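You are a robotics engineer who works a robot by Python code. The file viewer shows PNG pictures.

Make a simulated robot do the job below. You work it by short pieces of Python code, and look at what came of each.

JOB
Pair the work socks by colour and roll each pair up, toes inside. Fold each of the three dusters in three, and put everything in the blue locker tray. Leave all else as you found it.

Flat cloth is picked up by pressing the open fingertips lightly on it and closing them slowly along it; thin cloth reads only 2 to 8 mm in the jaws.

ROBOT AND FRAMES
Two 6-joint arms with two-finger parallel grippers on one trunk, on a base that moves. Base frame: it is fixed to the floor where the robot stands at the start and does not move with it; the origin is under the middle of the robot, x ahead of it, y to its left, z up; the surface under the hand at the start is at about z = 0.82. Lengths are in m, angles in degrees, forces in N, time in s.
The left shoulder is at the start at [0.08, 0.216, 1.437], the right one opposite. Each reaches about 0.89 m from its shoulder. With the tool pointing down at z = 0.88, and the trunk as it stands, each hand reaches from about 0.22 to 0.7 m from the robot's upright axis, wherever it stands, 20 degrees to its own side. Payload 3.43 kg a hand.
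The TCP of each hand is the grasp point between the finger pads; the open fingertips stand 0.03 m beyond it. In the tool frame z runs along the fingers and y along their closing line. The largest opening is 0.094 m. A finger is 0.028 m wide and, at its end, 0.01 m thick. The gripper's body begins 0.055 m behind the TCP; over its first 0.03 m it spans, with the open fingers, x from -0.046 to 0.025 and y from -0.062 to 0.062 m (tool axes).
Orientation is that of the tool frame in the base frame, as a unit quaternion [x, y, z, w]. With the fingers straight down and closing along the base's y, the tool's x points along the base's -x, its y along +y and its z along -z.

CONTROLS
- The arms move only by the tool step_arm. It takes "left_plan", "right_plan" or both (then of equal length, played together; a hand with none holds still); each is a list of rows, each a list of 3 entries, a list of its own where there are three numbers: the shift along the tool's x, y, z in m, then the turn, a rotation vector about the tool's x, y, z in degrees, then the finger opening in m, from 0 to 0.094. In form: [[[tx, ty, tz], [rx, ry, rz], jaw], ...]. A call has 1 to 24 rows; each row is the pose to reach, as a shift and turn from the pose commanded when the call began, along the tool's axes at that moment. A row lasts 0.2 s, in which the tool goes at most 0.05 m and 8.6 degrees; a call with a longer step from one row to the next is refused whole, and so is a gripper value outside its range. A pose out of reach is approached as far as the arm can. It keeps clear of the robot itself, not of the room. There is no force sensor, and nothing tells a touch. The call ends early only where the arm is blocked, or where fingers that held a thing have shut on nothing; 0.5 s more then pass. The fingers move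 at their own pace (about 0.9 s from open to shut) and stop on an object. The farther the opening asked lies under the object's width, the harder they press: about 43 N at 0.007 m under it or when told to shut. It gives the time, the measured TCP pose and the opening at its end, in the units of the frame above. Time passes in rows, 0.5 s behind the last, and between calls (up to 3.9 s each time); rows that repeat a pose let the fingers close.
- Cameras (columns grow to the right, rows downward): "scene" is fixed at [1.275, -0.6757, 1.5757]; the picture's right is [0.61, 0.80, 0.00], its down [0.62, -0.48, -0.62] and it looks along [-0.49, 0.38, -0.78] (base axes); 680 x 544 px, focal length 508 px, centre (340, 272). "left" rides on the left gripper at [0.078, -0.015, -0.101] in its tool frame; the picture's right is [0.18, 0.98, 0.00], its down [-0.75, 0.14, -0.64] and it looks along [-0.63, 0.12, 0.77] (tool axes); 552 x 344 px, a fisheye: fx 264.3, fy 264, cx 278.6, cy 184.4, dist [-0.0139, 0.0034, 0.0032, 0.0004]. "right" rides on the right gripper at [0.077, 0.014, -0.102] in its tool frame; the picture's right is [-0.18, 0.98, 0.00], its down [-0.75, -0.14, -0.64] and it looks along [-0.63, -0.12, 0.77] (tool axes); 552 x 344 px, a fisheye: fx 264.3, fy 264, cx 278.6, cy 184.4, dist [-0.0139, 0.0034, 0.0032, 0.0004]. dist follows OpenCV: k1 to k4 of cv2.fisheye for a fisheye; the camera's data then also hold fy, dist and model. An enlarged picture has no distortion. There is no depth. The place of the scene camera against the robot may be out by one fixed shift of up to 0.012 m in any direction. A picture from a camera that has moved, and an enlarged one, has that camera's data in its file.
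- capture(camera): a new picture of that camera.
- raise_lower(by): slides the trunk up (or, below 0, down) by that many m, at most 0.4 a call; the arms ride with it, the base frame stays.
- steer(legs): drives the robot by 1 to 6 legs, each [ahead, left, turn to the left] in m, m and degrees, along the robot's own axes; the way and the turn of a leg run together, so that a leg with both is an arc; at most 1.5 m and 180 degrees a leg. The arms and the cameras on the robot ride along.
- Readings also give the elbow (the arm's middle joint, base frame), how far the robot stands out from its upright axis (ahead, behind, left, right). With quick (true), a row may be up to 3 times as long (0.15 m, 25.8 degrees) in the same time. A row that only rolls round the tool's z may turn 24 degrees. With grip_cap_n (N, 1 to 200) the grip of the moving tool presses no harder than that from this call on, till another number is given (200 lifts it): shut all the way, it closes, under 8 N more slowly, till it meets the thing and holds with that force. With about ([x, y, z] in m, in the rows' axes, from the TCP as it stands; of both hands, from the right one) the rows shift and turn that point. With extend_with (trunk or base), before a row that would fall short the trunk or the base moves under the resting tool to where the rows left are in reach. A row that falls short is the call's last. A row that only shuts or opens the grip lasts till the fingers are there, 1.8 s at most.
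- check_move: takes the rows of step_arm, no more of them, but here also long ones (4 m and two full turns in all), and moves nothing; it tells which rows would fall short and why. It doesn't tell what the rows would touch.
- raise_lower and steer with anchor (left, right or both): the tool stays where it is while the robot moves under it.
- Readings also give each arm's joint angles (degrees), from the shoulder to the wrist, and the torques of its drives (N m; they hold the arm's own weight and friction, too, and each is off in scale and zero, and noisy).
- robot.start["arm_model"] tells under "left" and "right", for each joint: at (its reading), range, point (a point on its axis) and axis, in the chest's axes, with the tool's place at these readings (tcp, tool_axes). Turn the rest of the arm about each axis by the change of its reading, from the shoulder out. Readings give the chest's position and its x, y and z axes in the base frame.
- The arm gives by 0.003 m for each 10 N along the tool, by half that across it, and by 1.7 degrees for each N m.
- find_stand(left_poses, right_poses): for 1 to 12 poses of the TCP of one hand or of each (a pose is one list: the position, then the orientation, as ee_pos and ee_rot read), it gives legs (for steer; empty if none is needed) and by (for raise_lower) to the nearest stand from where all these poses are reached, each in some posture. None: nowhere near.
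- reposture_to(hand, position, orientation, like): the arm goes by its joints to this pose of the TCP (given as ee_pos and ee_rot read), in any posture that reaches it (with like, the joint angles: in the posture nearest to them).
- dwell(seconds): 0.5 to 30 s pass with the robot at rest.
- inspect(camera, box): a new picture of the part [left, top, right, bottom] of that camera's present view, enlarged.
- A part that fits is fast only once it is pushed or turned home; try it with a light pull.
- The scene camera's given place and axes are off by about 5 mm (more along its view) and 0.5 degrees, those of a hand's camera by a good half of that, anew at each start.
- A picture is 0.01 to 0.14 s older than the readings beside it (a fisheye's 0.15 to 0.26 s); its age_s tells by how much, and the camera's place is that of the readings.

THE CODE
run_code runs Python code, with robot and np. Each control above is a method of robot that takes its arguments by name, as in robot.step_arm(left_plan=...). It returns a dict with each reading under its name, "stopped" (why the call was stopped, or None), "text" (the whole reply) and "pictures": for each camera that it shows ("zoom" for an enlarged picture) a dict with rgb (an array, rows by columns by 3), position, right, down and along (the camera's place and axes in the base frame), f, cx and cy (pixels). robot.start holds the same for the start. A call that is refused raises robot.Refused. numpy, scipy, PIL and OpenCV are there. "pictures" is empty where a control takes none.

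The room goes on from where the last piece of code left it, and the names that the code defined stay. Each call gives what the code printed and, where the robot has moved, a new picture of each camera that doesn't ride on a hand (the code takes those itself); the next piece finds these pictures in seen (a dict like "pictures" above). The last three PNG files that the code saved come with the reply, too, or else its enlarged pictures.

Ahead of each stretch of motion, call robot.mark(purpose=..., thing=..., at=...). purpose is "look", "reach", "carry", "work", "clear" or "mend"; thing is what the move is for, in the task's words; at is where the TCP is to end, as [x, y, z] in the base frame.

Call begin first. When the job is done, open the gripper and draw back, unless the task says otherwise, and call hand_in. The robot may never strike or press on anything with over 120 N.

Request:
begin()

```text
The code runs in /workdir/runs/start0.
time_s: 0.0
left_ee_pos: [0.5306, 0.0384, 1.0123]
left_ee_rot: [0.002, 1.0, 0.002, -0.002]
left_gripper_width: 0.0939
left_joint angles: [-21.5, 23.8, 0.0, 90.6, -0.1, -114.6, 21.3]
left_joint torques: [0.51, 14.82, 0.01, 5.55, -0.1, 0.16, -0.23]
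left_elbow: [0.2481, 0.15, 1.12]
right_ee_pos: [0.4144, -0.3143, 0.932]
right_ee_rot: [0.0, 1.0, 0.0, 0.0]
right_gripper_width: 0.0939
right_joint angles: [16.4, -0.3, 0.0, 108.4, 0.0, -108.1, -16.4]
right_joint torques: [0.24, 6.44, 0.05, 9.05, -0.17, -0.06, -0.01]
right_elbow: [0.114, -0.226, 1.074]
trunk travel left (down, up): [-0.768, 0.072]
robot x, y, heading: [0.0005, 0.0008, -0.2]
stands out: [0.58, 0.33, 0.31, 0.38]
chest position: [0.0003, -0.0001, 1.4363]
chest axes: [[1.0, 0.0, -0.0002], [0.0, 1.0, 0.0001], [0.0002, -0.0001, 1.0]]
at 0 s; pictures: scene
```

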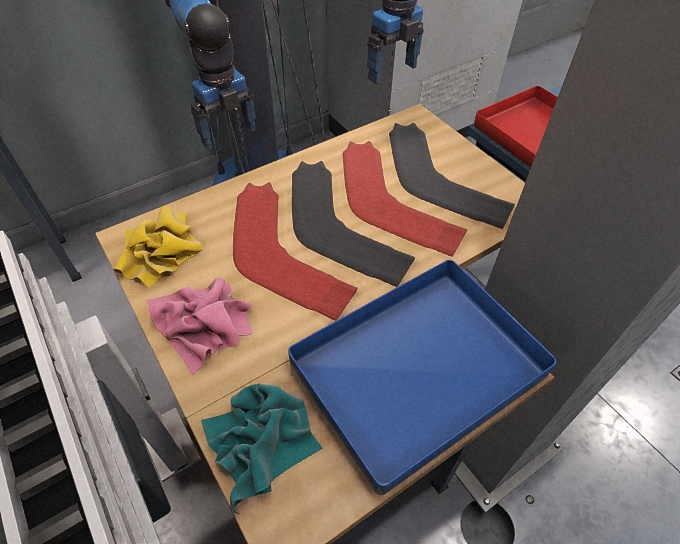

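```python
import json
from PIL import Image
print(robot.start.keys())
for k,v in robot.start.items():
    if k!='pictures': print(k, v)
p=robot.start['pictures']['scene']
print({k:v for k,v in p.items() if k!='rgb'})
r=robot.capture(camera='left'); L=r['pictures']['left']; Image.fromarray(L['rgb']).save('l.png')
r=robot.capture(camera='right'); R=r['pictures']['right']; Image.fromarray(R['rgb']).save('r.png')
print({k:v for k,v in R.items() if k!='rgb'})
r=robot.inspect(camera='scene',box=[80,80,560,544]); Z=r['pictures']['zoom']; Image.fromarray(Z['rgb']).save('z.png')
print({k:v for k,v in Z.items() if k!='rgb'}, Z['rgb'].shape)
```

```text
dict_keys(['stopped', 'text', 'time_s', 'left_ee_pos', 'left_ee_rot', 'left_gripper_width', 'left_joint angles', 'left_joint torques', 'left_elbow', 'right_ee_pos', 'right_ee_rot', 'right_gripper_width', 'right_joint angles', 'right_joint torques', 'right_elbow', 'trunk travel left (down, up)', 'robot x, y, heading', 'stands out', 'chest position', 'chest axes', 'pictures', 'arm_model'])
stopped None
text time_s: 0.0
left_ee_pos: [0.5306, 0.0384, 1.0123]
left_ee_rot: [0.002, 1.0, 0.002, -0.002]
left_gripper_width: 0.0939
left_joint angles: [-21.5, 23.8, 0.0, 90.6, -0.1, -114.6, 21.3]
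left_joint torques: [0.51, 14.82, 0.01, 5.55, -0.1, 0.16, -0.23]
left_elbow: [0.2481, 0.15, 1.12]
right_ee_pos: [0.4144, -0.3143, 0.932]
right_ee_rot: [0.0, 1.0, 0.0, 0.0]
right_gripper_width: 0.0939
right_joint angles: [16.4, -0.3, 0.0, 108.4, 0.0, -108.1, -16.4]
right_joint torques: [0.24, 6.44, 0.05, 9.05, -0.17, -0.06, -0.01]
right_elbow: [0.114, -0.226, 1.074]
trunk travel left (down, up): [-0.768, 0.072]
robot x, y, heading: [0.0005, 0.0008, -0.2]
stands out: [0.58, 0.33, 0.31, 0.38]
chest position: [0.0003, -0.0001, 1.4363]
chest axes: [[1.0, 0.0, -0.0002], [0.0, 1.0, 0.0001], [0.0002, -0.0001, 1.0]]
time_s 0.0
left_ee_pos [0.5306, 0.0384, 1.0123]
left_ee_rot [0.002, 1.0, 0.002, -0.002]
left_gripper_width 0.0939
left_joint angles [-21.5, 23.8, 0.0, 90.6, -0.1, -114.6, 21.3]
left_joint torques [0.51, 14.82, 0.01, 5.55, -0.1, 0.16, -0.23]
left_elbow [0.2481, 0.15, 1.12]
right_ee_pos [0.4144, -0.3143, 0.932]
right_ee_rot [0.0, 1.0, 0.0, 0.0]
right_gripper_width 0.0939
right_joint angles [16.4, -0.3, 0.0, 108.4, 0.0, -108.1, -16.4]
right_joint torques [0.24, 6.44, 0.05, 9.05, -0.17, -0.06, -0.01]
right_elbow [0.114, -0.226, 1.074]
trunk travel left (down, up) [-0.768, 0.072]
robot x, y, heading [0.0005, 0.0008, -0.2]
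stands out [0.58, 0.33, 0.31, 0.38]
chest position [0.0003, -0.0001, 1.4363]
chest axes [[1.0, 0.0, -0.0002], [0.0, 1.0, 0.0001], [0.0002, -0.0001, 1.0]]
arm_model {'left': {'at': [-21.52, 23.83, 0.0, 90.61, -0.11, -114.64, 21.3], 'range': [[-107.0, 107.0], [-66.0, 124.0], [0.0, 0.0], [2.0, 147.0], [-164.0, 164.0], [-115.0, 115.0], [-172.0, 172.0]], 'point': [[0.0797, 0.2157, 0.1021], [0.0797, 0.2157, 0.0002], [0.1206, 0.1996, -0.0992], [0.2475, 0.1496, -0.3163], [0.3478, 0.11, -0.308], [0.5307, 0.0379, -0.2186], [0.5305, 0.0381, -0.2886]], 'axis': [[-0.0002, 0.0001, 1.0], [-0.3668, -0.9303, 0.0], [0.0, 0.0, 0.0], [-0.3668, -0.9303, 0.0], [-0.8469, 0.3339, -0.4138], [-0.366, -0.9306, -0.0018], [0.0025, -0.0029, 1.0]], 'slides': [False, False, False, False, False, False, False], 'tcp': [0.5302, 0.0385, -0.4236], 'tool_axes': [[-1.0, 0.003, 0.0026], [0.003, 1.0, 0.0029], [-0.0025, 0.0029, -1.0]]}, 'right': {'at': [16.43, -0.3, 0.0, 108.39, 0.0, -108.08, -16.43], 'range': [[-107.0, 107.0], [-66.0, 124.0], [0.0, 0.0], [2.0, 147.0], [-164.0, 164.0], [-115.0, 115.0], [-172.0, 172.0]], 'point': [[0.0797, -0.2155, 0.1021], [0.0797, -0.2156, 0.0002], [0.0792, -0.2154, -0.1085], [0.1134, -0.2255, -0.3624], [0.2171, -0.2561, -0.366], [0.414, -0.3141, -0.2989], [0.414, -0.3142, -0.3689]], 'axis': [[0.0002, -0.0001, -1.0], [-0.2829, -0.9591, 0.0], [0.0, 0.0, 0.0], [-0.2829, -0.9591, 0.0], [0.9117, -0.2689, 0.3107], [-0.2829, -0.9592, 0.0], [0.0003, -0.0001, -1.0]], 'slides': [False, False, False, False, False, False, False], 'tcp': [0.414, -0.3142, -0.5039], 'tool_axes': [[-1.0, 0.0001, -0.0003], [0.0001, 1.0, -0.0001], [0.0003, -0.0001, -1.0]]}}
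{'position': array([ 1.275 , -0.6757,  1.5757]), 'right': array([0.606 , 0.7955, 0.    ]), 'down': array([ 0.6238, -0.4752, -0.6206]), 'along': array([-0.4936,  0.3761, -0.7842]), 'f': 507.6, 'cx': 340.0, 'cy': 272.0, 'age_s': 0.083}
{'position': array([ 0.3373, -0.3001,  1.0337]), 'right': array([1.844e-01, 9.829e-01, 2.000e-04]), 'down': array([ 0.7536, -0.1416,  0.642 ]), 'along': array([ 0.631 , -0.1182, -0.7667]), 'f': 264.3, 'cx': 278.6, 'cy': 184.4, 'fy': 264.0, 'dist': array([-0.0139,  0.0034,  0.0032,  0.0004]), 'model': 'fisheye', 'age_s': 0.187}
{'position': array([ 1.275 , -0.6757,  1.5757]), 'right': array([0.606 , 0.7955, 0.    ]), 'down': array([ 0.6238, -0.4752, -0.6206]), 'along': array([-0.4936,  0.3761, -0.7842]), 'f': 595.2, 'cx': 363.4, 'cy': 225.1, 'age_s': 0.083} (544, 680, 3)
at 0 s; pictures: l.png, r.png, z.png
```

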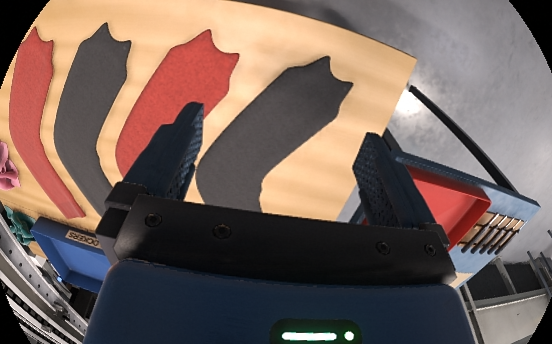

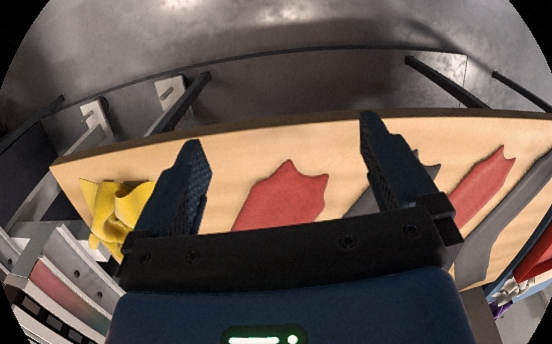

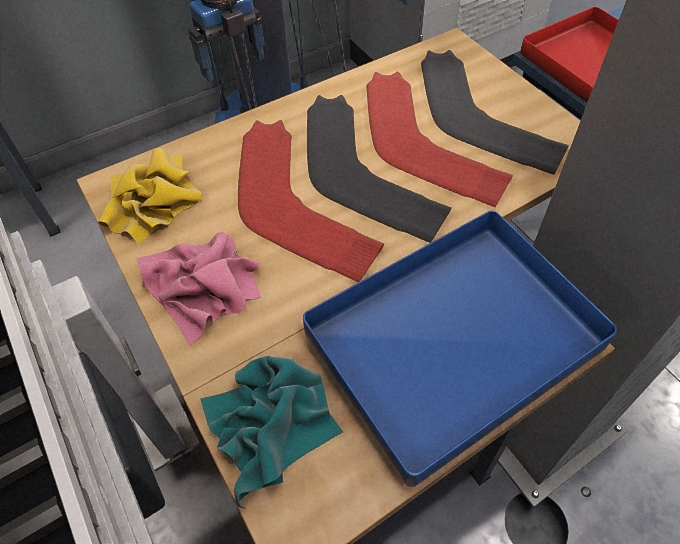

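```python
import cv2
from scipy.spatial.transform import Rotation as Rot, Slerp
def proj(P,X):
    X=np.asarray(X,float); d=X-P['position']
    x=d@P['right']; y=d@P['down']; z=d@P['along']
    if P.get('model')=='fisheye':
        r=np.hypot(x,y); th=np.arctan2(r,z); k=P['dist']
        td=th*(1+k[0]*th**2+k[1]*th**4+k[2]*th**6+k[3]*th**8)
        s=td/np.maximum(r,1e-9)
        return np.stack([P['cx']+P['f']*x*s,P['cy']+P['fy']*y*s],-1)
    return np.stack([P['cx']+P['f']*x/z,P['cy']+P.get('fy',P['f'])*y/z],-1)
def ray(P,u,v):
    a=(u-P['cx'])/P['f']; b=(v-P['cy'])/P.get('fy',P['f'])
    if P.get('model')=='fisheye':
        td=np.hypot(a,b); th=td; k=P['dist']
        for i in range(20):
            th=td/(1+k[0]*th**2+k[1]*th**4+k[2]*th**6+k[3]*th**8)
        s=np.sin(th)/max(td,1e-9)
        d=a*s*P['right']+b*s*P['down']+np.cos(th)*P['along']
    else: d=a*P['right']+b*P['down']+P['along']
    return d/np.linalg.norm(d)
def hit(P,u,v,z=0.82):
    d=ray(P,u,v); t=(z-P['position'][2])/d[2]; return P['position']+t*d
def tri(obs):
    A=np.zeros((3,3));b=np.zeros(3)
    for P,u,v in obs:
        d=ray(P,u,v); M=np.eye(3)-np.outer(d,d); A+=M;b+=M@P['position']
    X=np.linalg.solve(A,b)
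    return X,[np.linalg.norm(np.cross(X-P['position'],ray(P,u,v))) for P,u,v in obs]
def ortho(Ps,xr,yr,z=0.82,res=0.001,grid=0.05,fn='o.png',marks=()):
    # picture: up = +x, left = +y
    if isinstance(Ps,dict): Ps=[Ps]
    xs=np.arange(xr[1],xr[0],-res); ys=np.arange(yr[1],yr[0],-res)
    Y,X=np.meshgrid(ys,xs); W=np.stack([X,Y,np.full_like(X,z)],-1)
    out=np.zeros(X.shape+(3,),np.uint8)
    for P in Ps:
        uv=proj(P,W).astype(np.float32); h,w=P['rgb'].shape[:2]
        im=cv2.remap(P['rgb'],uv[...,0],uv[...,1],cv2.INTER_CUBIC)
        m=(uv[...,0]>1)&(uv[...,0]<w-2)&(uv[...,1]>1)&(uv[...,1]<h-2)
        out[m]=im[m]
    raw=out.copy()
    if grid:
        ov=out.copy()
        for x in np.arange(np.ceil(xr[0]/grid)*grid,xr[1],grid):
            r=int(round((xr[1]-x)/res)); cv2.line(ov,(0,r),(out.shape[1],r),(255,255,255),1)
        for y in np.arange(np.ceil(yr[0]/grid)*grid,yr[1],grid):
            c=int(round((yr[1]-y)/res)); cv2.line(ov,(c,0),(c,out.shape[0]),(255,255,255),1)
        out=cv2.addWeighted(ov,0.3,out,0.7,0)
        for x in np.arange(np.ceil(xr[0]/grid)*grid,xr[1],grid):
            r=int(round((xr[1]-x)/res)); cv2.putText(out,'%.2f'%x,(2,r-2),0,0.4,(0,255,255),1)
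        for y in np.arange(np.ceil(yr[0]/grid)*grid,yr[1],grid):
            c=int(round((yr[1]-y)/res)); cv2.putText(out,'%.2f'%y,(c-16,12),0,0.4,(0,255,255),1)
    for m in marks:
        cv2.circle(out,(int(round((yr[1]-m[1])/res)),int(round((xr[1]-m[0])/res))),3,(0,255,0),-1)
    if fn: Image.fromarray(out).save(fn)
    return raw
def zoom(box,cam='scene',fn=None):
    Z=robot.inspect(camera=cam,box=[int(b) for b in box])['pictures']['zoom']
    if fn: Image.fromarray(Z['rgb']).save(fn)
    return Z
def cap(cam,fn=None):
    Z=robot.capture(camera=cam)['pictures'][cam]
    if fn: Image.fromarray(Z['rgb']).resize((1104,688),Image.LANCZOS).save(fn) if cam!='scene' else Image.fromarray(Z['rgb']).save(fn)
    return Z
S0=robot.start['pictures']['scene']
def tiles():
    return [zoom([x,y,x+250,y+200]) for x in (80,310) for y in (90,215,344)]
T0=tiles()
_=ortho([S0]+T0,(0.25,1.2),(-0.75,0.35),fn='o.png')
zoom([100,190,270,326],fn='z1.png');zoom([130,260,350,520],fn='z2.png')
```

```text
at 0 s; pictures: o.png, z1.png, z2.png
```

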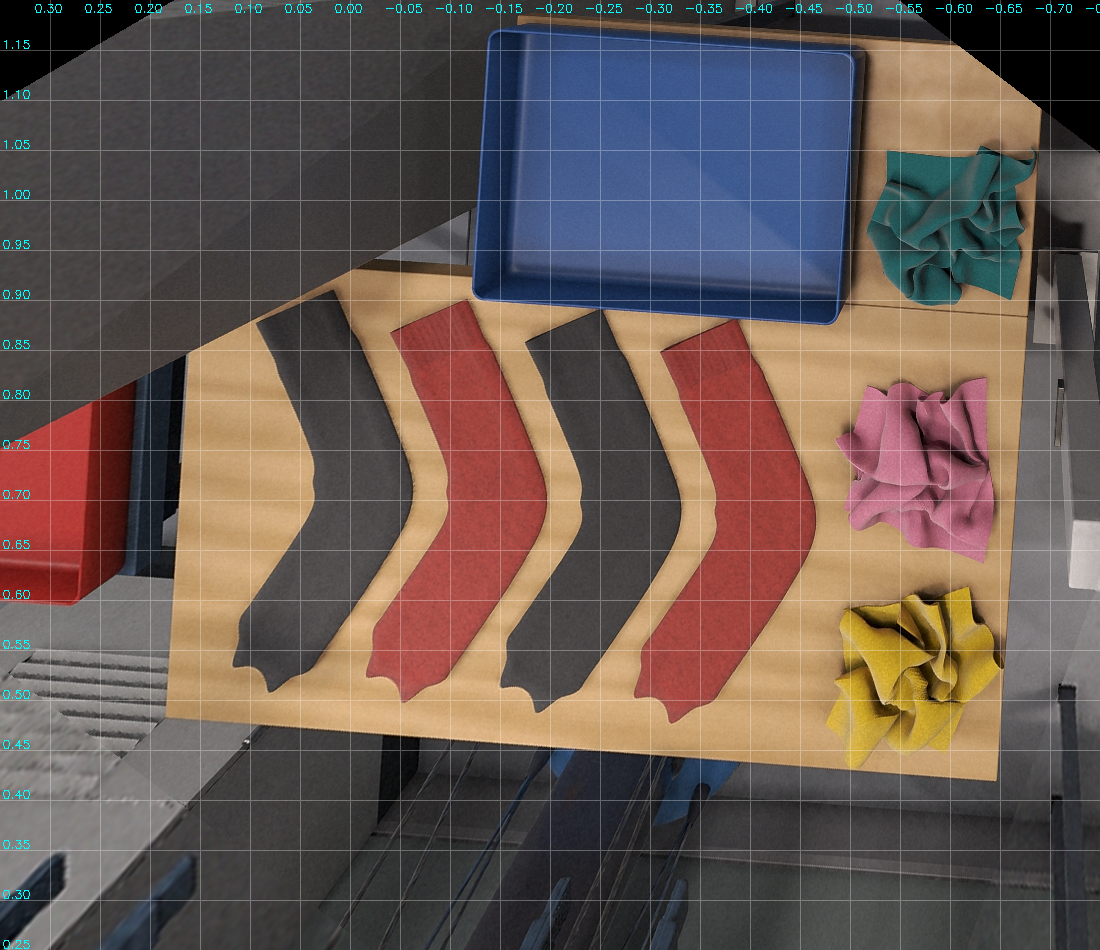

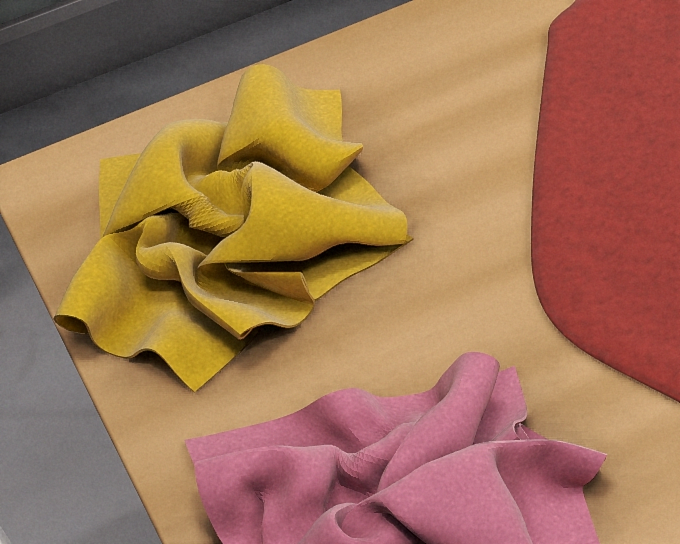

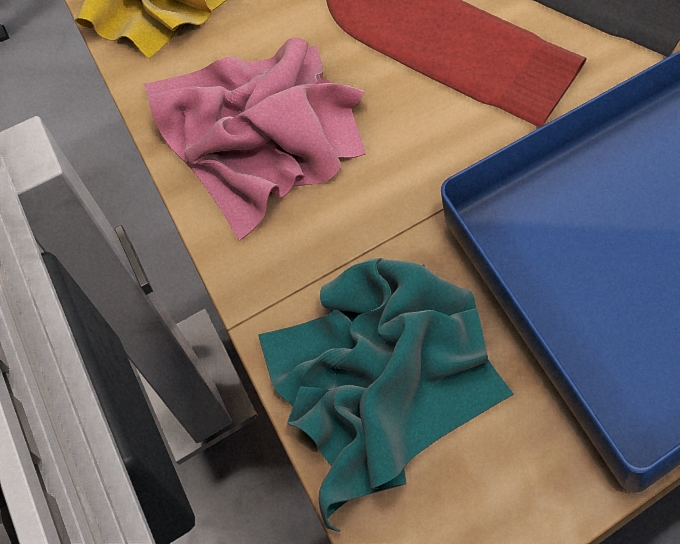

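```python
ZR=zoom([0,0,552,344],'right','z1.png')
ZR2=zoom([200,110,380,230],'right','z2.png')
zoom([150,40,430,264],fn='z3.png')
print({k:v for k,v in ZR.items() if k!='rgb'})
```

```text
{'position': array([ 0.3373, -0.3001,  1.0337]), 'right': array([1.844e-01, 9.829e-01, 2.000e-04]), 'down': array([ 0.7536, -0.1416,  0.642 ]), 'along': array([ 0.631 , -0.1182, -0.7667]), 'f': 128.7, 'cx': 275.8, 'cy': 275.8, 'age_s': 0.187}
at 0 s; pictures: z1.png, z2.png, z3.png
```

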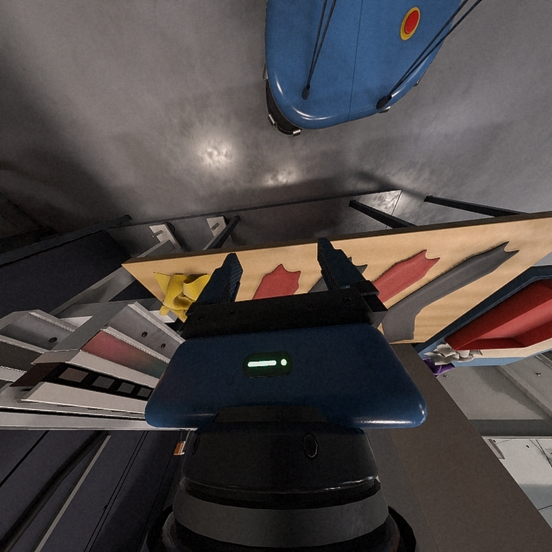

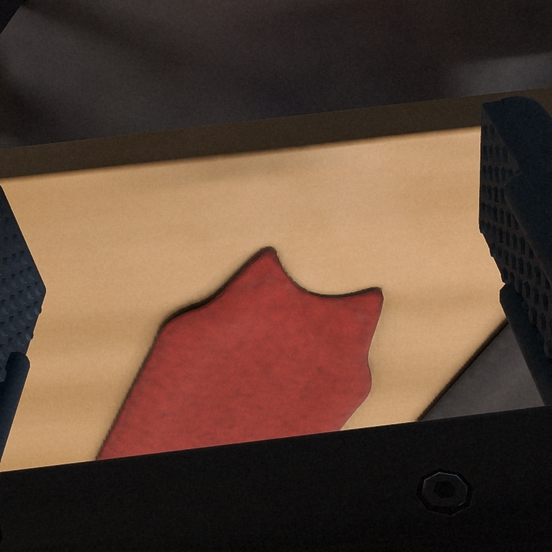

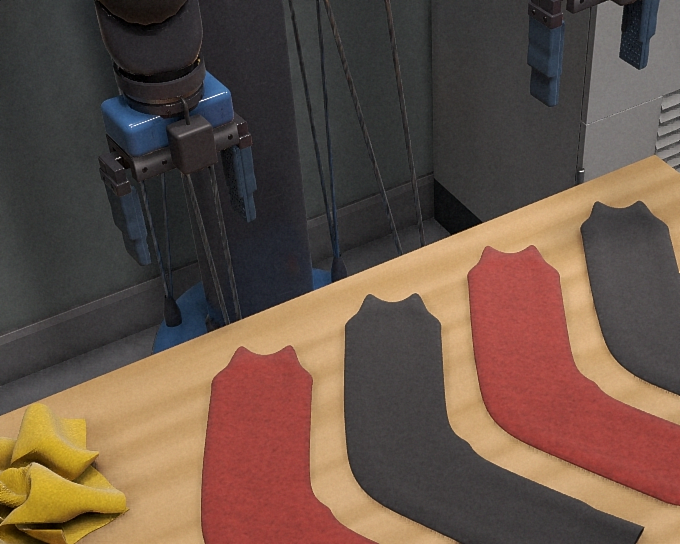

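```python
a=ortho([S0]+T0,(0.4,0.7),(-0.5,0.25),fn='o1.png',res=0.00075)
b=ortho([R],(0.4,0.7),(-0.5,0.25),fn='o2.png',res=0.00075)
c=ortho([L],(0.4,0.7),(-0.5,0.25),fn='o3.png',res=0.00075)
```

```text
at 0 s; pictures: o1.png, o2.png, o3.png
```

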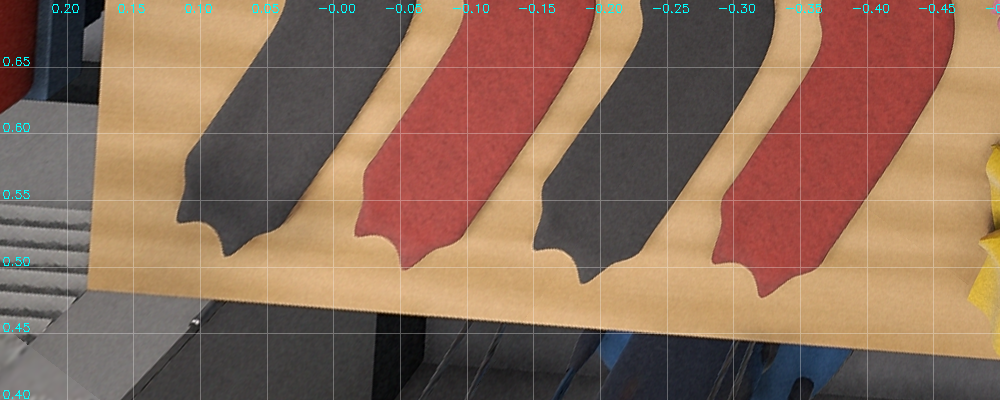

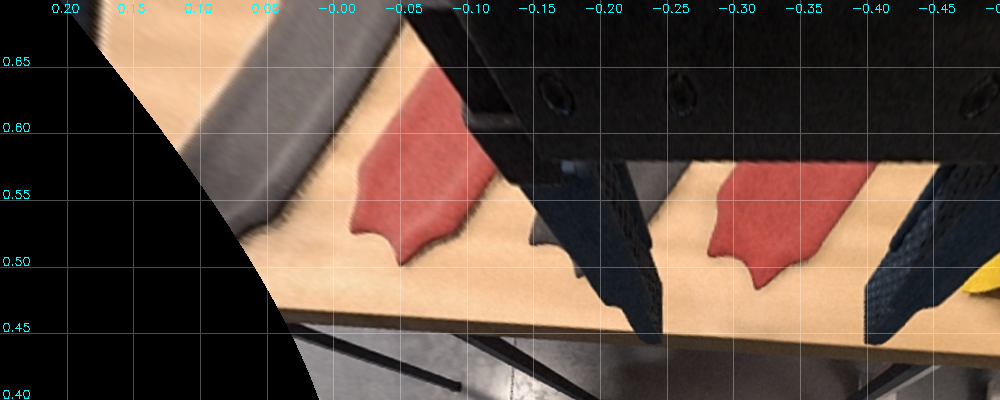

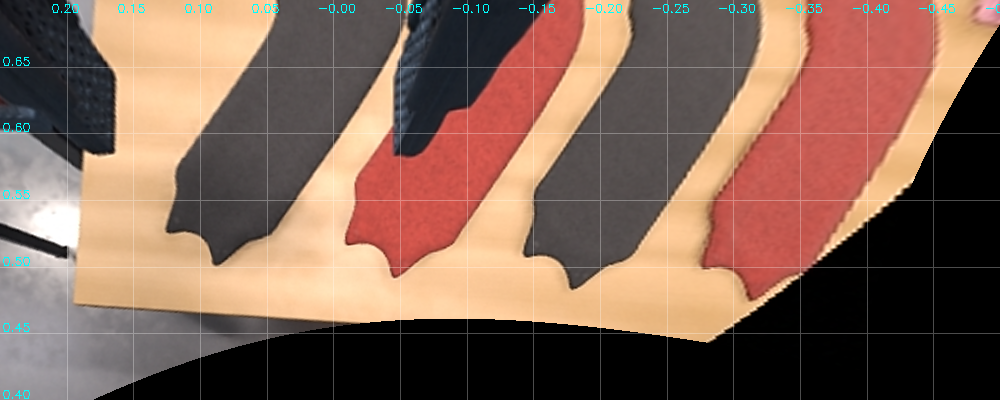

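```python
for nm,(u,v),z in [('legA',(207,74),0),('legB',(408,60),0),('legC',(495,74),0),('line1',(280,50),0),('line2',(465,56),0),('line3',(100,95),0),('foot',(172,80),0)]:
    print(nm,hit(R,u,v,z).round(3))
for u,v in [(290,134),(270,110),(340,122),(400,100),(305,95),(383,103),(430,55)]:
    print((u,v),[hit(ZR,u,v,z).round(2)[:2] for z in (0,0.15,0.25)])
ZZ=zoom([20,0,330,190],'right','z1.png');ZZ2=zoom([250,0,552,190],'right','z2.png')
_=ortho([ZR,R],(-0.3,1.0),(-1.1,0.6),z=0,res=0.002,grid=0.1,fn='o.png')
```

```text
legA [ 0.562 -0.636  0.   ]
legB [0.625 0.193 0.   ]
legC [0.69  0.713 0.   ]
line1 [ 0.53 -0.33  0.  ]
line2 [0.605 0.498 0.   ]
line3 [ 0.489 -1.188  0.   ]
foot [ 0.545 -0.793  0.   ]
(290, 134) [array([ 0.21, -0.2 ]), array([ 0.23, -0.21]), array([ 0.24, -0.22])]
(270, 110) [array([ 0.11, -0.29]), array([ 0.14, -0.29]), array([ 0.17, -0.29])]
(340, 122) [array([0.22, 0.06]), array([0.23, 0.01]), array([ 0.25, -0.02])]
(400, 100) [array([0.2 , 0.34]), array([0.22, 0.25]), array([0.23, 0.19])]
(305, 95) [array([ 0.1 , -0.11]), array([ 0.13, -0.14]), array([ 0.16, -0.16])]
(383, 103) [array([0.19, 0.27]), array([0.21, 0.18]), array([0.23, 0.13])]
(430, 55) [array([0.09, 0.42]), array([0.13, 0.32]), array([0.15, 0.25])]
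at 0 s; pictures: z1.png, z2.png, o.png
```

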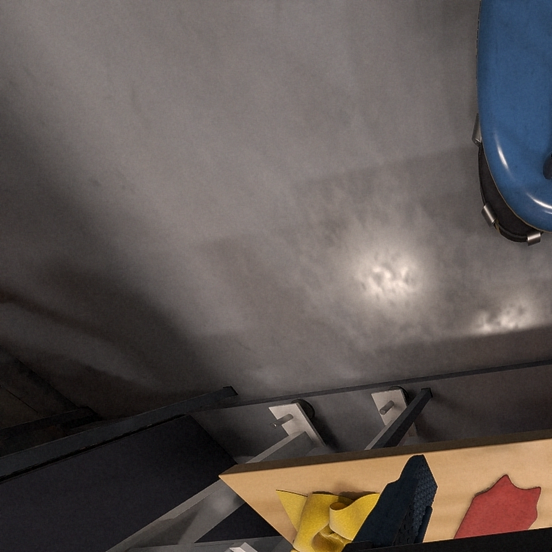

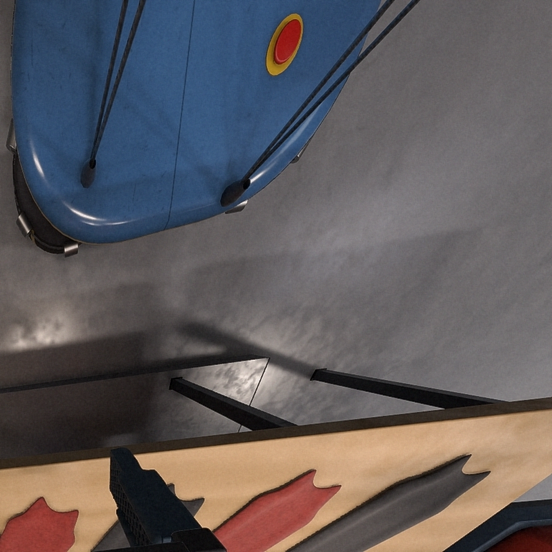

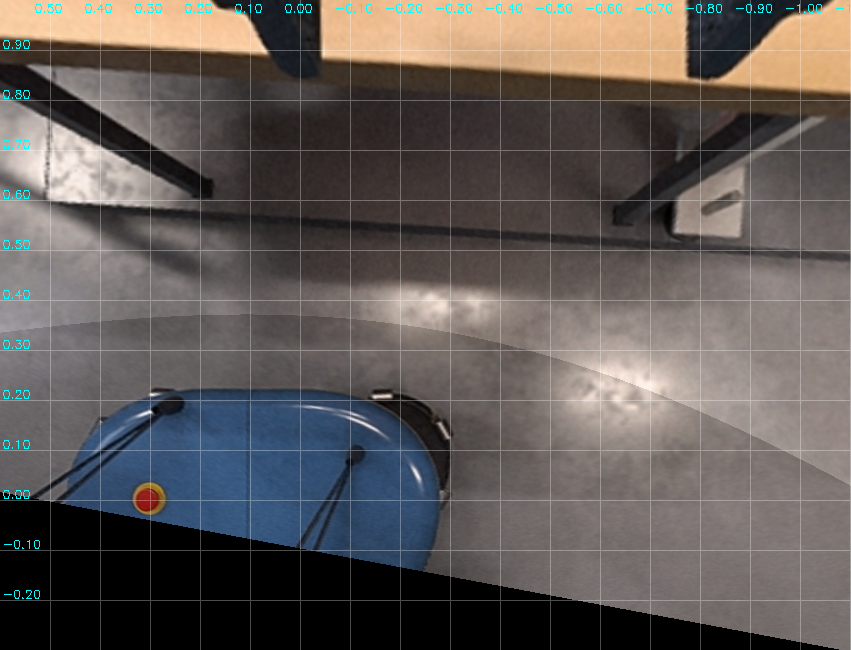

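```python
zoom([300,262,390,334],fn='z1.png');zoom([215,165,305,237],fn='z2.png');
ZT=zoom([255,145,345,225],'right','z3.png')
for nm,(u,v),z in [('pillar',(488,498),0.08),('pillarL',(465,462),0.08),('pillarR',(556,437),0.08)]:
    print(nm,hit(S0,u,v,z).round(3))
```

```text
pillar [ 1.22  -0.117  0.08 ]
pillarL [ 1.112 -0.096  0.08 ]
pillarR [1.225 0.174 0.08 ]
at 0 s; pictures: z1.png, z2.png, z3.png
```

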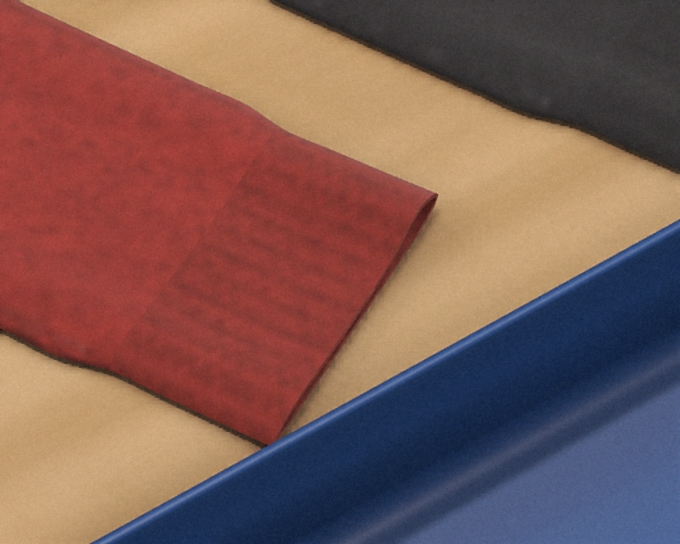

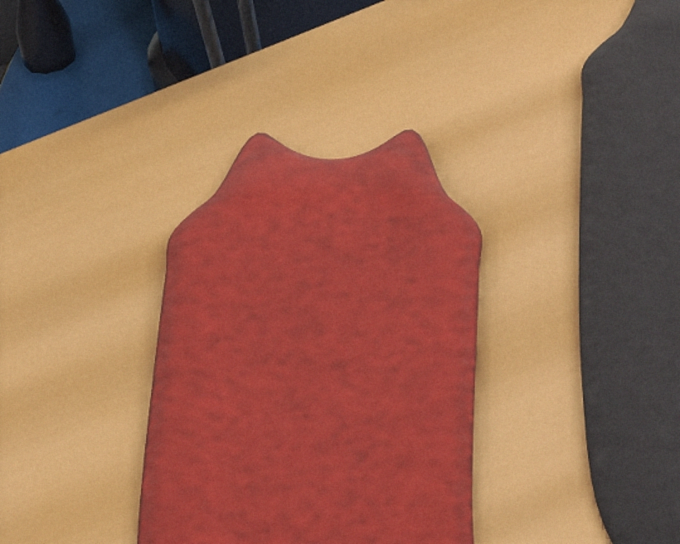

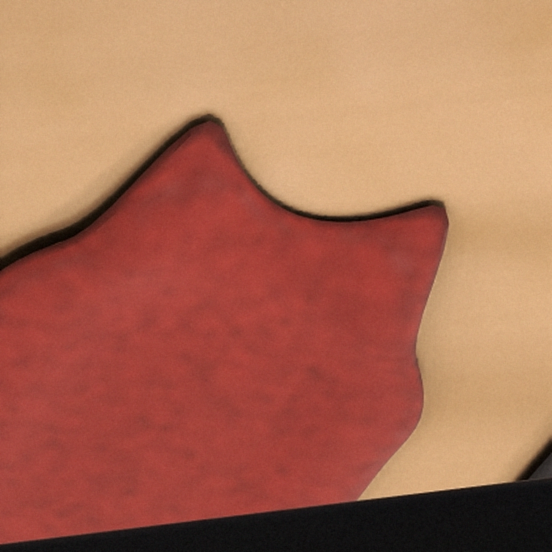

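```python
from scipy.optimize import least_squares
AM=robot.start['arm_model']
JI=[0,1,3,4,5,6]
def fk(h,q,pts=False):
    m=AM[h]; Rm=np.eye(3); t=np.zeros(3); P=[]
    for i,qi in zip(JI,q):
        a=np.array(m['axis'][i]); a=a/np.linalg.norm(a); p=np.array(m['point'][i])
        P.append(Rm@p+t)
        r=cv2.Rodrigues(a*np.radians(qi-m['at'][i]))[0]
        t=t+Rm@(p-r@p); Rm=Rm@r
    T=Rm@np.array(m['tcp'])+t; A=Rm@np.array(m['tool_axes']).T
    return (T,A,P) if pts else (T,A)
def Rz(d): return Rot.from_euler('z',d,degrees=True).as_matrix()
def ik(h,p,A,base,q0=None):
    # base=(x,y,heading,chest z)
    B=Rz(base[2]); pc=B.T@(np.array(p)-[base[0],base[1],base[3]]); Ac=B.T@A
    lo=np.array([AM[h]['range'][i][0] for i in JI]); hi=np.array([AM[h]['range'][i][1] for i in JI])
    if q0 is None: q0=np.array([0,30,70,0,-90,0.])
    def f(q):
        T,Aq=fk(h,q); return np.r_[T-pc,0.2*cv2.Rodrigues(Ac.T@Aq)[0].ravel()]
    s=least_squares(f,np.clip(q0,lo+.1,hi-.1),bounds=(lo,hi),x_scale=50,max_nfev=60)
    P=[B@x+[base[0],base[1],base[3]] for x in fk(h,s.x,True)[2]]
    return s.x,np.linalg.norm(s.fun),P
DOWN=np.diag([-1.,1,-1])
def ori(yaw=0,tilt=0,az=0):
    # fingers down, closing along y turned by yaw; then the fingers lean by tilt so that they point toward azimuth az
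    ax=np.array([np.sin(np.radians(az)),-np.cos(np.radians(az)),0])
    return Rot.from_rotvec(ax*np.radians(tilt)).as_matrix()@Rz(yaw)@DOWN
print(ori(0,30,0)[:,2],ori(0,30,90)[:,2])
def segd(a,b,c,d):
    t=np.linspace(0,1,15)[:,None]; X=a+(b-a)*t; Y=c+(d-c)*t
    return np.linalg.norm(X[:,None]-Y[None],axis=-1).min()
def armsep(Pl,tl,Pr,tr):
    sl=[(Pl[1],Pl[2]),(Pl[2],Pl[4]),(Pl[4],tl)]; sr=[(Pr[1],Pr[2]),(Pr[2],Pr[4]),(Pr[4],tr)]
    return min(segd(*a,*b) for a in sl for b in sr)
for h in ('left','right'):
    T,A,P=fk(h,[AM[h]['at'][i] for i in JI],True); print(h,[np.linalg.norm(P[i+1]-P[i]).round(3) for i in range(5)],np.linalg.norm(P[4]-P[2]),np.linalg.norm(T-P[4]))
# sock outlines
M=ortho([S0]+T0,(0.4,1.0),(-0.5,0.2),fn=None)
hsv=cv2.cvtColor(cv2.GaussianBlur(M,(3,3),0),cv2.COLOR_RGB2HSV)
red=((hsv[...,0]<6)|(hsv[...,0]>172))&(hsv[...,1]>110)
n,lab,st,ce=cv2.connectedComponentsWithStats(red.astype(np.uint8))
for i in range(1,n):
    if st[i,4]>5000:
        print('sock',1.0-ce[i,1]/1000,0.2-ce[i,0]/1000,st[i,4])
        for r in range(100,530,30):
            c=np.where(lab[r]==i)[0]
            if len(c): print('  x %.3f  y %.3f %.3f'%(1-r/1000,0.2-c.min()/1000,0.2-c.max()/1000))
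```

```text
[ 0.5        0.        -0.8660254] [ 3.06161700e-17  5.00000000e-01 -8.66025404e-01]
left [np.float64(0.102), np.float64(0.364), np.float64(0.108), np.float64(0.216), np.float64(0.07)] 0.3197255385482992 0.20500148779947916
right [np.float64(0.102), np.float64(0.364), np.float64(0.108), np.float64(0.216), np.float64(0.07)] 0.31975392100801514 0.20500002439024248
sock 0.698278934031831 -0.1111224553711243 35123
  x 0.900  y -0.115 -0.116
  x 0.870  y -0.047 -0.130
  x 0.840  y -0.055 -0.145
  x 0.810  y -0.066 -0.158
  x 0.780  y -0.079 -0.170
  x 0.750  y -0.091 -0.182
  x 0.720  y -0.099 -0.193
  x 0.690  y -0.099 -0.194
  x 0.660  y -0.084 -0.184
  x 0.630  y -0.065 -0.167
  x 0.600  y -0.044 -0.148
  x 0.570  y -0.024 -0.127
  x 0.540  y -0.020 -0.106
  x 0.510  y -0.050 -0.068
sock 0.678015172413793 -0.3798690218156227 35525
  x 0.870  y -0.359 -0.390
  x 0.840  y -0.315 -0.404
  x 0.810  y -0.329 -0.419
  x 0.780  y -0.339 -0.431
  x 0.750  y -0.352 -0.444
  x 0.720  y -0.363 -0.455
  x 0.690  y -0.366 -0.464
  x 0.660  y -0.364 -0.461
  x 0.630  y -0.346 -0.448
  x 0.600  y -0.326 -0.430
  x 0.570  y -0.305 -0.410
  x 0.540  y -0.292 -0.389
  x 0.510  y -0.286 -0.369
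  x 0.480  y -0.320 -0.325
at 0 s; pictures: none, as the robot has not moved
```

```python
TOE=np.array([0.530,-0.338]); CUF=np.array([0.838,-0.364]); DS=np.array([0.0101,0.1344])
def P3(xy,z): return np.array([xy[0],xy[1],z])
def evalpose(base,far,k,z=0.85,tf=0):
    near='left' if far=='right' else 'right'
    pf=P3(CUF+DS*k,z); pn=P3(TOE+DS*k,z)
    qf,ef,Pf=ik(far,pf,ori(20,tf,20),base); qn,en,Pn=ik(near,pn,ori(-30),base)
    return ef,en,armsep(Pf,pf,Pn,pn),qf,qn
for far in ('left','right'):
  for base in [(0.2,y,hd,z) for y in ((-0.1,0.0,0.1,0.2) if far=='left' else (-0.45,-0.35,-0.25)) for hd in ((-4,-20,-35) if far=='left' else (-4,15,30)) for z in (1.3,)]:
    s=''
    for k in range(4):
        ef,en,d,qf,qn=evalpose(base,far,k)
        s+=' | %.3f %.3f sep %.2f'%(ef,en,d)
    print(far,base,s)
```

```text
left (0.2, -0.1, -4, 1.3)  | 0.057 0.009 sep 0.20 | 0.007 0.010 sep 0.18 | 0.000 0.006 sep 0.09 | 0.000 0.000 sep 0.02
left (0.2, -0.1, -20, 1.3)  | 0.013 0.010 sep 0.21 | 0.000 0.008 sep 0.14 | 0.000 0.000 sep 0.07 | 0.000 0.000 sep 0.01
left (0.2, -0.1, -35, 1.3)  | 0.000 0.005 sep 0.19 | 0.000 0.000 sep 0.13 | 0.000 0.000 sep 0.06 | 0.000 0.000 sep 0.01
left (0.2, 0.0, -4, 1.3)  | 0.107 0.010 sep 0.22 | 0.047 0.009 sep 0.19 | 0.002 0.010 sep 0.17 | 0.000 0.001 sep 0.06
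left (0.2, 0.0, -20, 1.3)  | 0.062 0.009 sep 0.22 | 0.003 0.009 sep 0.20 | 0.000 0.005 sep 0.12 | 0.000 0.000 sep 0.05
left (0.2, 0.0, -35, 1.3)  | 0.020 0.002 sep 0.22 | 0.000 0.003 sep 0.17 | 0.000 0.000 sep 0.11 | 0.000 0.000 sep 0.03
left (0.2, 0.1, -4, 1.3)  | 0.163 0.009 sep 0.23 | 0.094 0.010 sep 0.21 | 0.038 0.010 sep 0.19 | 0.000 0.009 sep 0.14
left (0.2, 0.1, -20, 1.3)  | 0.118 0.005 sep 0.23 | 0.049 0.009 sep 0.22 | 0.000 0.008 sep 0.18 | 0.000 0.002 sep 0.10
left (0.2, 0.1, -35, 1.3)  | 0.074 0.000 sep 0.24 | 0.008 0.002 sep 0.22 | 0.000 0.001 sep 0.15 | 0.000 0.000 sep 0.09
left (0.2, 0.2, -4, 1.3)  | 0.226 0.001 sep 0.24 | 0.148 0.010 sep 0.22 | 0.082 0.010 sep 0.20 | 0.030 0.010 sep 0.18
left (0.2, 0.2, -20, 1.3)  | 0.180 0.000 sep 0.24 | 0.103 0.006 sep 0.23 | 0.038 0.009 sep 0.21 | 0.000 0.007 sep 0.15
left (0.2, 0.2, -35, 1.3)  | 0.134 0.000 sep 0.25 | 0.059 0.000 sep 0.23 | 0.000 0.001 sep 0.20 | 0.000 0.000 sep 0.14
right (0.2, -0.45, -4, 1.3)  | 0.008 0.008 sep 0.20 | 0.064 0.007 sep 0.22 | 0.134 0.010 sep 0.24 | 0.215 0.002 sep 0.25
right (0.2, -0.45, 15, 1.3)  | 0.000 0.010 sep 0.18 | 0.013 0.010 sep 0.23 | 0.081 0.008 sep 0.25 | 0.161 0.000 sep 0.26
right (0.2, -0.45, 30, 1.3)  | 0.000 0.005 sep 0.16 | 0.000 0.006 sep 0.21 | 0.039 0.000 sep 0.25 | 0.117 0.000 sep 0.26
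right (0.2, -0.35, -4, 1.3)  | 0.000 0.010 sep 0.14 | 0.025 0.008 sep 0.20 | 0.085 0.009 sep 0.22 | 0.158 0.009 sep 0.24
right (0.2, -0.35, 15, 1.3)  | 0.000 0.006 sep 0.13 | 0.000 0.010 sep 0.19 | 0.033 0.010 sep 0.23 | 0.104 0.005 sep 0.25
right (0.2, -0.35, 30, 1.3)  | 0.000 0.000 sep 0.11 | 0.000 0.005 sep 0.18 | 0.000 0.004 sep 0.22 | 0.061 0.000 sep 0.25
right (0.2, -0.25, -4, 1.3)  | 0.000 0.006 sep 0.09 | 0.000 0.010 sep 0.16 | 0.044 0.008 sep 0.21 | 0.107 0.010 sep 0.23
right (0.2, -0.25, 15, 1.3)  | 0.000 0.000 sep 0.07 | 0.000 0.007 sep 0.14 | 0.000 0.010 sep 0.20 | 0.054 0.009 sep 0.24
right (0.2, -0.25, 30, 1.3)  | 0.000 0.000 sep 0.05 | 0.000 0.000 sep 0.13 | 0.000 0.004 sep 0.19 | 0.012 0.002 sep 0.24
at 0 s; pictures: none, as the robot has not moved
```

```python
def ok(h,tip,A,base,q0=None):
    p=np.array(tip)-0.03*A[:,2]
    q,e,P=ik(h,p,A,base,q0); return e<0.001,q,P
for cz in (1.30,1.37,1.436,1.50):
    print('chest',cz)
    for d in (0.15,0.2,0.3,0.4,0.5,0.55,0.6,0.65,0.7):
        ts=[t for t in range(-60,61,10) if ok('right',[0.08+d,-0.216,0.83],ori(0,t,0),(0,0,0,cz))[0]]
        ts2=[t for t in range(-60,61,10) if ok('right',[0.08+d,-0.216,0.83],ori(0,t,55),(0,0,0,cz))[0]]
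        print('  d',d,(ts[0],ts[-1]) if ts else None,(ts2[0],ts2[-1]) if ts2 else None)
```

```text
chest 1.3
  d 0.15 (0, 40) (0, 30)
  d 0.2 (10, 60) (10, 50)
  d 0.3 (10, 60) (10, 60)
  d 0.4 (10, 60) (10, 60)
  d 0.5 (-30, 60) (-40, 60)
  d 0.55 (-20, 60) (-30, 60)
  d 0.6 (-10, 60) (-10, 60)
  d 0.65 (10, 60) (10, 60)
  d 0.7 (20, 60) None
chest 1.37
  d 0.15 (-10, 60) (-10, 50)
  d 0.2 (-10, 60) (-10, 60)
  d 0.3 (0, 60) (-10, 60)
  d 0.4 (-10, 60) (-20, 60)
  d 0.5 (-20, 60) (-30, 60)
  d 0.55 (-10, 60) (-20, 60)
  d 0.6 (0, 60) (0, 60)
  d 0.65 (10, 60) (30, 40)
  d 0.7 (30, 60) None
chest 1.436
  d 0.15 (-20, 60) (-30, 60)
  d 0.2 (-20, 60) (-30, 60)
  d 0.3 (-20, 60) (-40, 60)
  d 0.4 (-30, 60) (-40, 60)
  d 0.5 (-10, 60) (-20, 60)
  d 0.55 (0, 60) (0, 60)
  d 0.6 (10, 60) (20, 40)
  d 0.65 (30, 60) None
  d 0.7 None None
chest 1.5
  d 0.15 (-40, 60) (-50, 60)
  d 0.2 (-60, 60) (-60, 60)
  d 0.3 (-40, 60) (-50, 60)
  d 0.4 (-20, 60) (-30, 60)
  d 0.5 (0, 60) (-10, 50)
  d 0.55 (10, 60) (20, 30)
  d 0.6 (30, 60) None
  d 0.65 None None
  d 0.7 None None
at 0 s; pictures: none, as the robot has not moved
```

```python
TOE=np.array([0.524,-0.328]); CUF=np.array([0.840,-0.360])
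for base in [(0.25,-0.12,-15,1.37),(0.25,-0.14,-15,1.37),(0.24,-0.12,-20,1.37),(0.24,-0.14,-20,1.39),(0.24,-0.13,-25,1.39),(0.24,-0.12,-25,1.37)]:
    s=''
    for k,z in ((0,0.85),(0,0.97),(0.6,0.85),(1,0.85)):
        ef,en,d,qf,qn=evalpose(base,'left',k,z)
        s+=' | %.3f %.3f sep %.2f el %.0f wp %.0f'%(ef,en,d,qf[2],qn[4])
    print(base,s)

ST=dict(robot.start); CMD={}; JAW={'left':0.094,'right':0.094}
def meas(h): return np.array(ST[h+'_ee_pos'],float),Rot.from_quat(ST[h+'_ee_rot']).as_matrix()
def sync(hs=('left','right')):
    for h in hs: CMD[h]=meas(h)
sync()
def upd(r):
    for k,v in r.items():
        if k!='pictures': ST[k]=v
def base_now():
    b=ST['robot x, y, heading']; return (b[0],b[1],b[2],ST['chest position'][2])
def show():
    for h in ('left','right'):
        p,A=meas(h)
        print(h,p.round(4),'err',((p-CMD[h][0])*1000).round(1),'ang %.1f'%np.degrees(Rot.from_matrix(A.T@CMD[h][1]).magnitude()),'jaw',ST[h+'_gripper_width'],'q',ST[h+'_joint angles'],'tq',ST[h+'_joint torques'])
    print('t',ST['time_s'],'base',base_now(),'stopped',ST['stopped'])
def lerpA(A,B,t): return A@Rot.from_rotvec(Rot.from_matrix(A.T@B).as_rotvec()*t).as_matrix()
def seg(a,b,n,ease=False,bulge=None):
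    out=[]
    for i in range(1,n+1):
        t=i/n
        if ease: t=0.5*t+0.5*(3*t*t-2*t**3)
        p=a[0]+(np.asarray(b[0])-a[0])*t
        if bulge is not None: p=p+np.asarray(bulge)*4*t*(1-t)
        out.append((p,lerpA(a[1],b[1],t),a[2]+(b[2]-a[2])*t))
    return out
def need(a,b,v=0.045,w=8.0):
    return max(1,int(np.ceil(max(np.linalg.norm(np.asarray(b[0])-a[0])/v,np.degrees(Rot.from_matrix(a[1].T@b[1]).magnitude())/w))))
def cur(h): return (CMD[h][0].copy(),CMD[h][1].copy(),JAW[h])
def rows(h,path):
    p0,A0=CMD[h]
    return [[(A0.T@(np.asarray(p)-p0)).round(5).tolist(),np.degrees(Rot.from_matrix(A0.T@A).as_rotvec()).round(3).tolist(),float(round(min(max(j,0),0.094),4))] for p,A,j in path]
def maxstep(h,path):
    pp=[cur(h)]+path
    return max(np.linalg.norm(np.asarray(b[0])-a[0]) for a,b in zip(pp,pp[1:])),max(np.degrees(Rot.from_matrix(a[1].T@b[1]).magnitude()) for a,b in zip(pp,pp[1:]))
def check(left=None,right=None):
    kw={}
    for h,pa in (('left',left),('right',right)):
        if pa:
            print(h,len(pa),'max step',np.round(maxstep(h,pa),3))
            idx=np.unique(np.linspace(0,len(pa)-1,min(24,len(pa))).round().astype(int))
            kw[h+'_plan']=rows(h,[pa[i] for i in idx])
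    print(robot.check_move(**kw)['text'])
def run(left=None,right=None,quiet=False,**kw):
    n=max(len(left or []),len(right or []))
    P={h:pa+[pa[-1]]*(n-len(pa)) for h,pa in (('left',left),('right',right)) if pa}
    nc=int(np.ceil(n/24)); cuts=np.linspace(0,n,nc+1).round().astype(int)
    for a,b in zip(cuts,cuts[1:]):
        r=robot.step_arm(**{h+'_plan':rows(h,pa[a:b]) for h,pa in P.items()},**kw); upd(r)
        for h,pa in P.items():
            CMD[h]=(np.array(pa[b-1][0],float),pa[b-1][1]); JAW[h]=pa[b-1][2]
        bad=r['stopped'] or any(np.linalg.norm(meas(h)[0]-CMD[h][0])>0.012 for h in P)
        if bad:
            print('!!',r['text']); show(); sync(list(P)); return False
    if not quiet: show()
    return True
def drive(x,y,hd,**kw):
    b=base_now(); d=np.array([x-b[0],y-b[1]]); th=np.radians(hd-b[2])
    d=Rz(-b[2])[:2,:2]@d
    if abs(th)>1e-4:
        V=np.array([[np.sin(th),-(1-np.cos(th))],[1-np.cos(th),np.sin(th)]])/th; d=np.linalg.solve(V,d)
    r=robot.steer(legs=[[float(d[0]),float(d[1]),float(np.degrees(th))]],**kw); upd(r); sync(); show(); return r
def trunk(by,**kw):
    r=robot.raise_lower(by=float(by),**kw); upd(r); sync(); show(); return r
def mark(p,t,at): robot.mark(purpose=p,thing=t,at=[float(round(x,3)) for x in at])
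```

```text
(0.25, -0.12, -15, 1.37)  | 0.013 0.000 sep 0.22 el 12 wp -104 | 0.000 0.034 sep 0.22 el 46 wp -115 | 0.000 0.000 sep 0.17 el 44 wp -105 | 0.000 0.000 sep 0.14 el 56 wp -105
(0.25, -0.14, -15, 1.37)  | 0.004 0.000 sep 0.22 el 12 wp -105 | 0.000 0.034 sep 0.21 el 52 wp -115 | 0.000 0.000 sep 0.16 el 50 wp -105 | 0.000 0.000 sep 0.13 el 60 wp -105
(0.24, -0.12, -20, 1.37)  | 0.004 0.000 sep 0.22 el 12 wp -105 | 0.000 0.036 sep 0.21 el 52 wp -115 | 0.000 0.000 sep 0.17 el 50 wp -105 | 0.000 0.000 sep 0.14 el 60 wp -105
(0.24, -0.14, -20, 1.39)  | 0.002 0.000 sep 0.22 el 12 wp -102 | 0.000 0.026 sep 0.20 el 55 wp -115 | 0.000 0.000 sep 0.16 el 50 wp -102 | 0.000 0.000 sep 0.13 el 60 wp -102
(0.24, -0.13, -25, 1.39)  | 0.000 0.000 sep 0.21 el 30 wp -102 | 0.000 0.026 sep 0.20 el 61 wp -115 | 0.000 0.000 sep 0.16 el 56 wp -102 | 0.000 0.000 sep 0.13 el 65 wp -102
(0.24, -0.12, -25, 1.37)  | 0.000 0.000 sep 0.20 el 34 wp -105 | 0.000 0.037 sep 0.21 el 61 wp -115 | 0.000 0.000 sep 0.16 el 58 wp -105 | 0.000 0.000 sep 0.14 el 67 wp -105
at 0 s; pictures: none, as the robot has not moved
```

```python
B1=(0.22,-0.18,-20,1.365)
for z,tt in ((0.85,0),(0.90,0),(0.90,8),(0.96,15)):
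    for h,xy,A in (('left',CUF,ori(22)),('right',TOE,ori(-33,tt,-33))):
        q,e,P=ik(h,P3(xy,z),A,B1); print(z,h,q.round(0),round(e,4),P[2].round(2))
def to_now(p,A,bt,bn=None):
    # pose that the hand must have now so that it stands at (p,A) once the robot is at bt
    bn=bn or base_now()
    pc=Rz(-bt[2])@(np.array(p)-[bt[0],bt[1],bt[3]]); Ac=Rz(-bt[2])@A
    return Rz(bn[2])@pc+[bn[0],bn[1],bn[3]],Rz(bn[2])@Ac
tl=to_now(P3(CUF,0.90),ori(22),B1)+(0.055,); tr=to_now(P3(TOE,0.90),ori(-33,6,-33),B1)+(0.055,)
n=max(need(cur('left'),tl),need(cur('right'),tr))+3
pl=seg(cur('left'),tl,n,True); pr=seg(cur('right'),tr,n,True)
check(pl,pr)
```

```text
0.85 left [-17.  44.  38.   0. -83.  59.] 0.0 [ 0.59 -0.17  1.13]
0.85 right [ -35.   -6.  112.    0. -106.   48.] 0.0 [ 0.22 -0.41  1.  ]
0.9 left [-17.  42.  51.  -0. -94.  59.] 0.0 [ 0.59 -0.17  1.12]
0.9 right [ -35.   -4.  120.    0. -115.   48.] 0.0018 [ 0.23 -0.41  1.  ]
0.9 left [-17.  42.  51.  -0. -94.  59.] 0.0 [ 0.59 -0.17  1.12]
0.9 right [ -39.   -7.  122.   -7. -110.   50.] 0.0 [ 0.21 -0.41  1.  ]
0.96 left [ -17.   43.   61.   -0. -104.   59.] 0.0 [ 0.59 -0.17  1.12]
0.96 right [ -43.   -6.  132.  -14. -115.   49.] 0.005 [ 0.22 -0.41  1.  ]
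left 10 max step [0.015 5.212]
right 10 max step [0.036 1.797]
every row is in reach
at 0 s; pictures: scene
```

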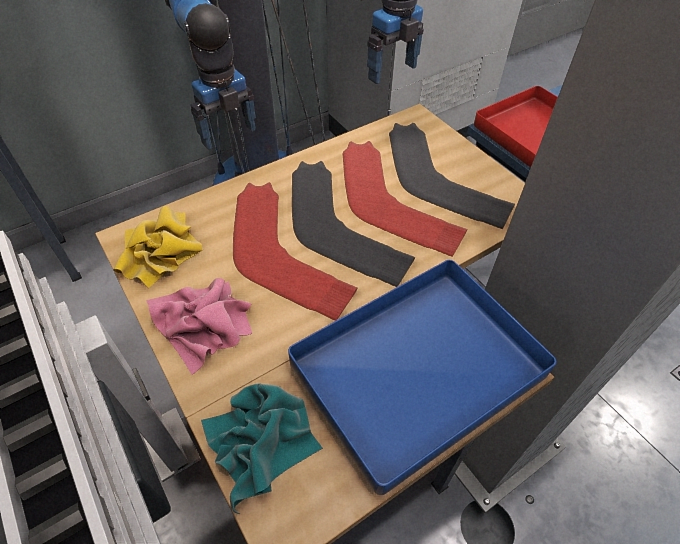

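```python
mark('reach','red work sock',P3(TOE,0.90))
if run(pl,pr):
    drive(*B1[:3])
    Lh=cap('left'); Rh=cap('right')
    print(ST['text'])
    trunk(B1[3]-base_now()[3])
    L1=cap('left','l.png'); R1=cap('right','r.png')
```

```text
left [0.6448 0.0416 0.9716] err [-0.   0.1  0.3] ang 0.3 jaw 0.0549 q [-17.1, 42.2, 0.0, 51.6, 0.1, -93.6, 59.0] tq [0.3, 19.2, 0.18, 6.23, -0.09, 0.14, -0.27]
right [ 0.3359 -0.0353  0.9716] err [-0.8  0.2  0.3] ang 0.2 jaw 0.0546 q [-38.1, -6.3, 0.0, 121.8, -4.9, -111.8, 49.4] tq [0.48, 5.32, 0.05, 8.28, -0.25, 0.14, -0.01]
t 2.8 base (0.0005, 0.0008, -0.2, 1.4363) stopped None
left [ 0.8383 -0.3527  0.9723] err [0. 0. 0.] ang 0.0 jaw 0.0549 q [-17.1, 42.2, 0.0, 51.7, 0.1, -93.6, 59.0] tq [0.91, 19.67, -0.38, 6.51, 0.03, 0.03, -0.25]
right [ 0.522  -0.3233  0.9717] err [0. 0. 0.] ang 0.0 jaw 0.0546 q [-38.0, -6.3, 0.0, 121.7, -4.9, -111.7, 49.3] tq [-0.16, 5.01, 0.13, 8.8, -0.29, 0.12, 0.03]
t 5.8 base (0.2171, -0.175, -19.5, 1.4364) stopped None
time_s: 5.8
left_ee_pos: [0.8383, -0.3527, 0.9723]
left_ee_rot: [-0.195, 0.981, -0.003, 0.0]
left_gripper_width: 0.0549
left_joint angles: [-17.1, 42.2, 0.0, 51.7, 0.1, -93.6, 59.0]
left_joint torques: [0.91, 19.67, -0.38, 6.51, 0.03, 0.03, -0.25]
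left_elbow: [0.582, -0.163, 1.193]
right_ee_pos: [0.522, -0.3233, 0.9717]
right_ee_rot: [0.28, 0.959, -0.014, 0.049]
right_gripper_width: 0.0546
right_joint angles: [-38.0, -6.3, 0.0, 121.7, -4.9, -111.7, 49.3]
right_joint torques: [-0.16, 5.01, 0.13, 8.8, -0.29, 0.12, 0.03]
right_elbow: [0.218, -0.41, 1.072]
trunk travel left (down, up): [-0.768, 0.072]
robot x, y, heading: [0.2171, -0.175, -19.5]
stands out: [0.69, 0.4, 0.36, 0.35]
chest position: [0.2162, -0.1773, 1.4364]
chest axes: [[0.9431, -0.3326, 0.001], [0.3326, 0.9431, -0.0008], [-0.0007, 0.0011, 1.0]]
left [ 0.8392 -0.3538  0.9004] err [0. 0. 0.] ang 0.0 jaw 0.0549 q [-17.1, 42.1, 0.0, 51.7, 0.1, -93.7, 59.0] tq [0.34, 19.78, -0.06, 5.68, -0.1, 0.16, -0.22]
right [ 0.5228 -0.3241  0.9004] err [0. 0. 0.] ang 0.0 jaw 0.0546 q [-38.1, -6.2, 0.0, 121.8, -4.9, -111.8, 49.3] tq [0.23, 4.57, 0.17, 8.78, -0.19, 0.16, 0.01]
t 7.2 base (0.2172, -0.1751, -19.5, 1.3651) stopped None
at 7 s; pictures: scene, l.png, r.png
```

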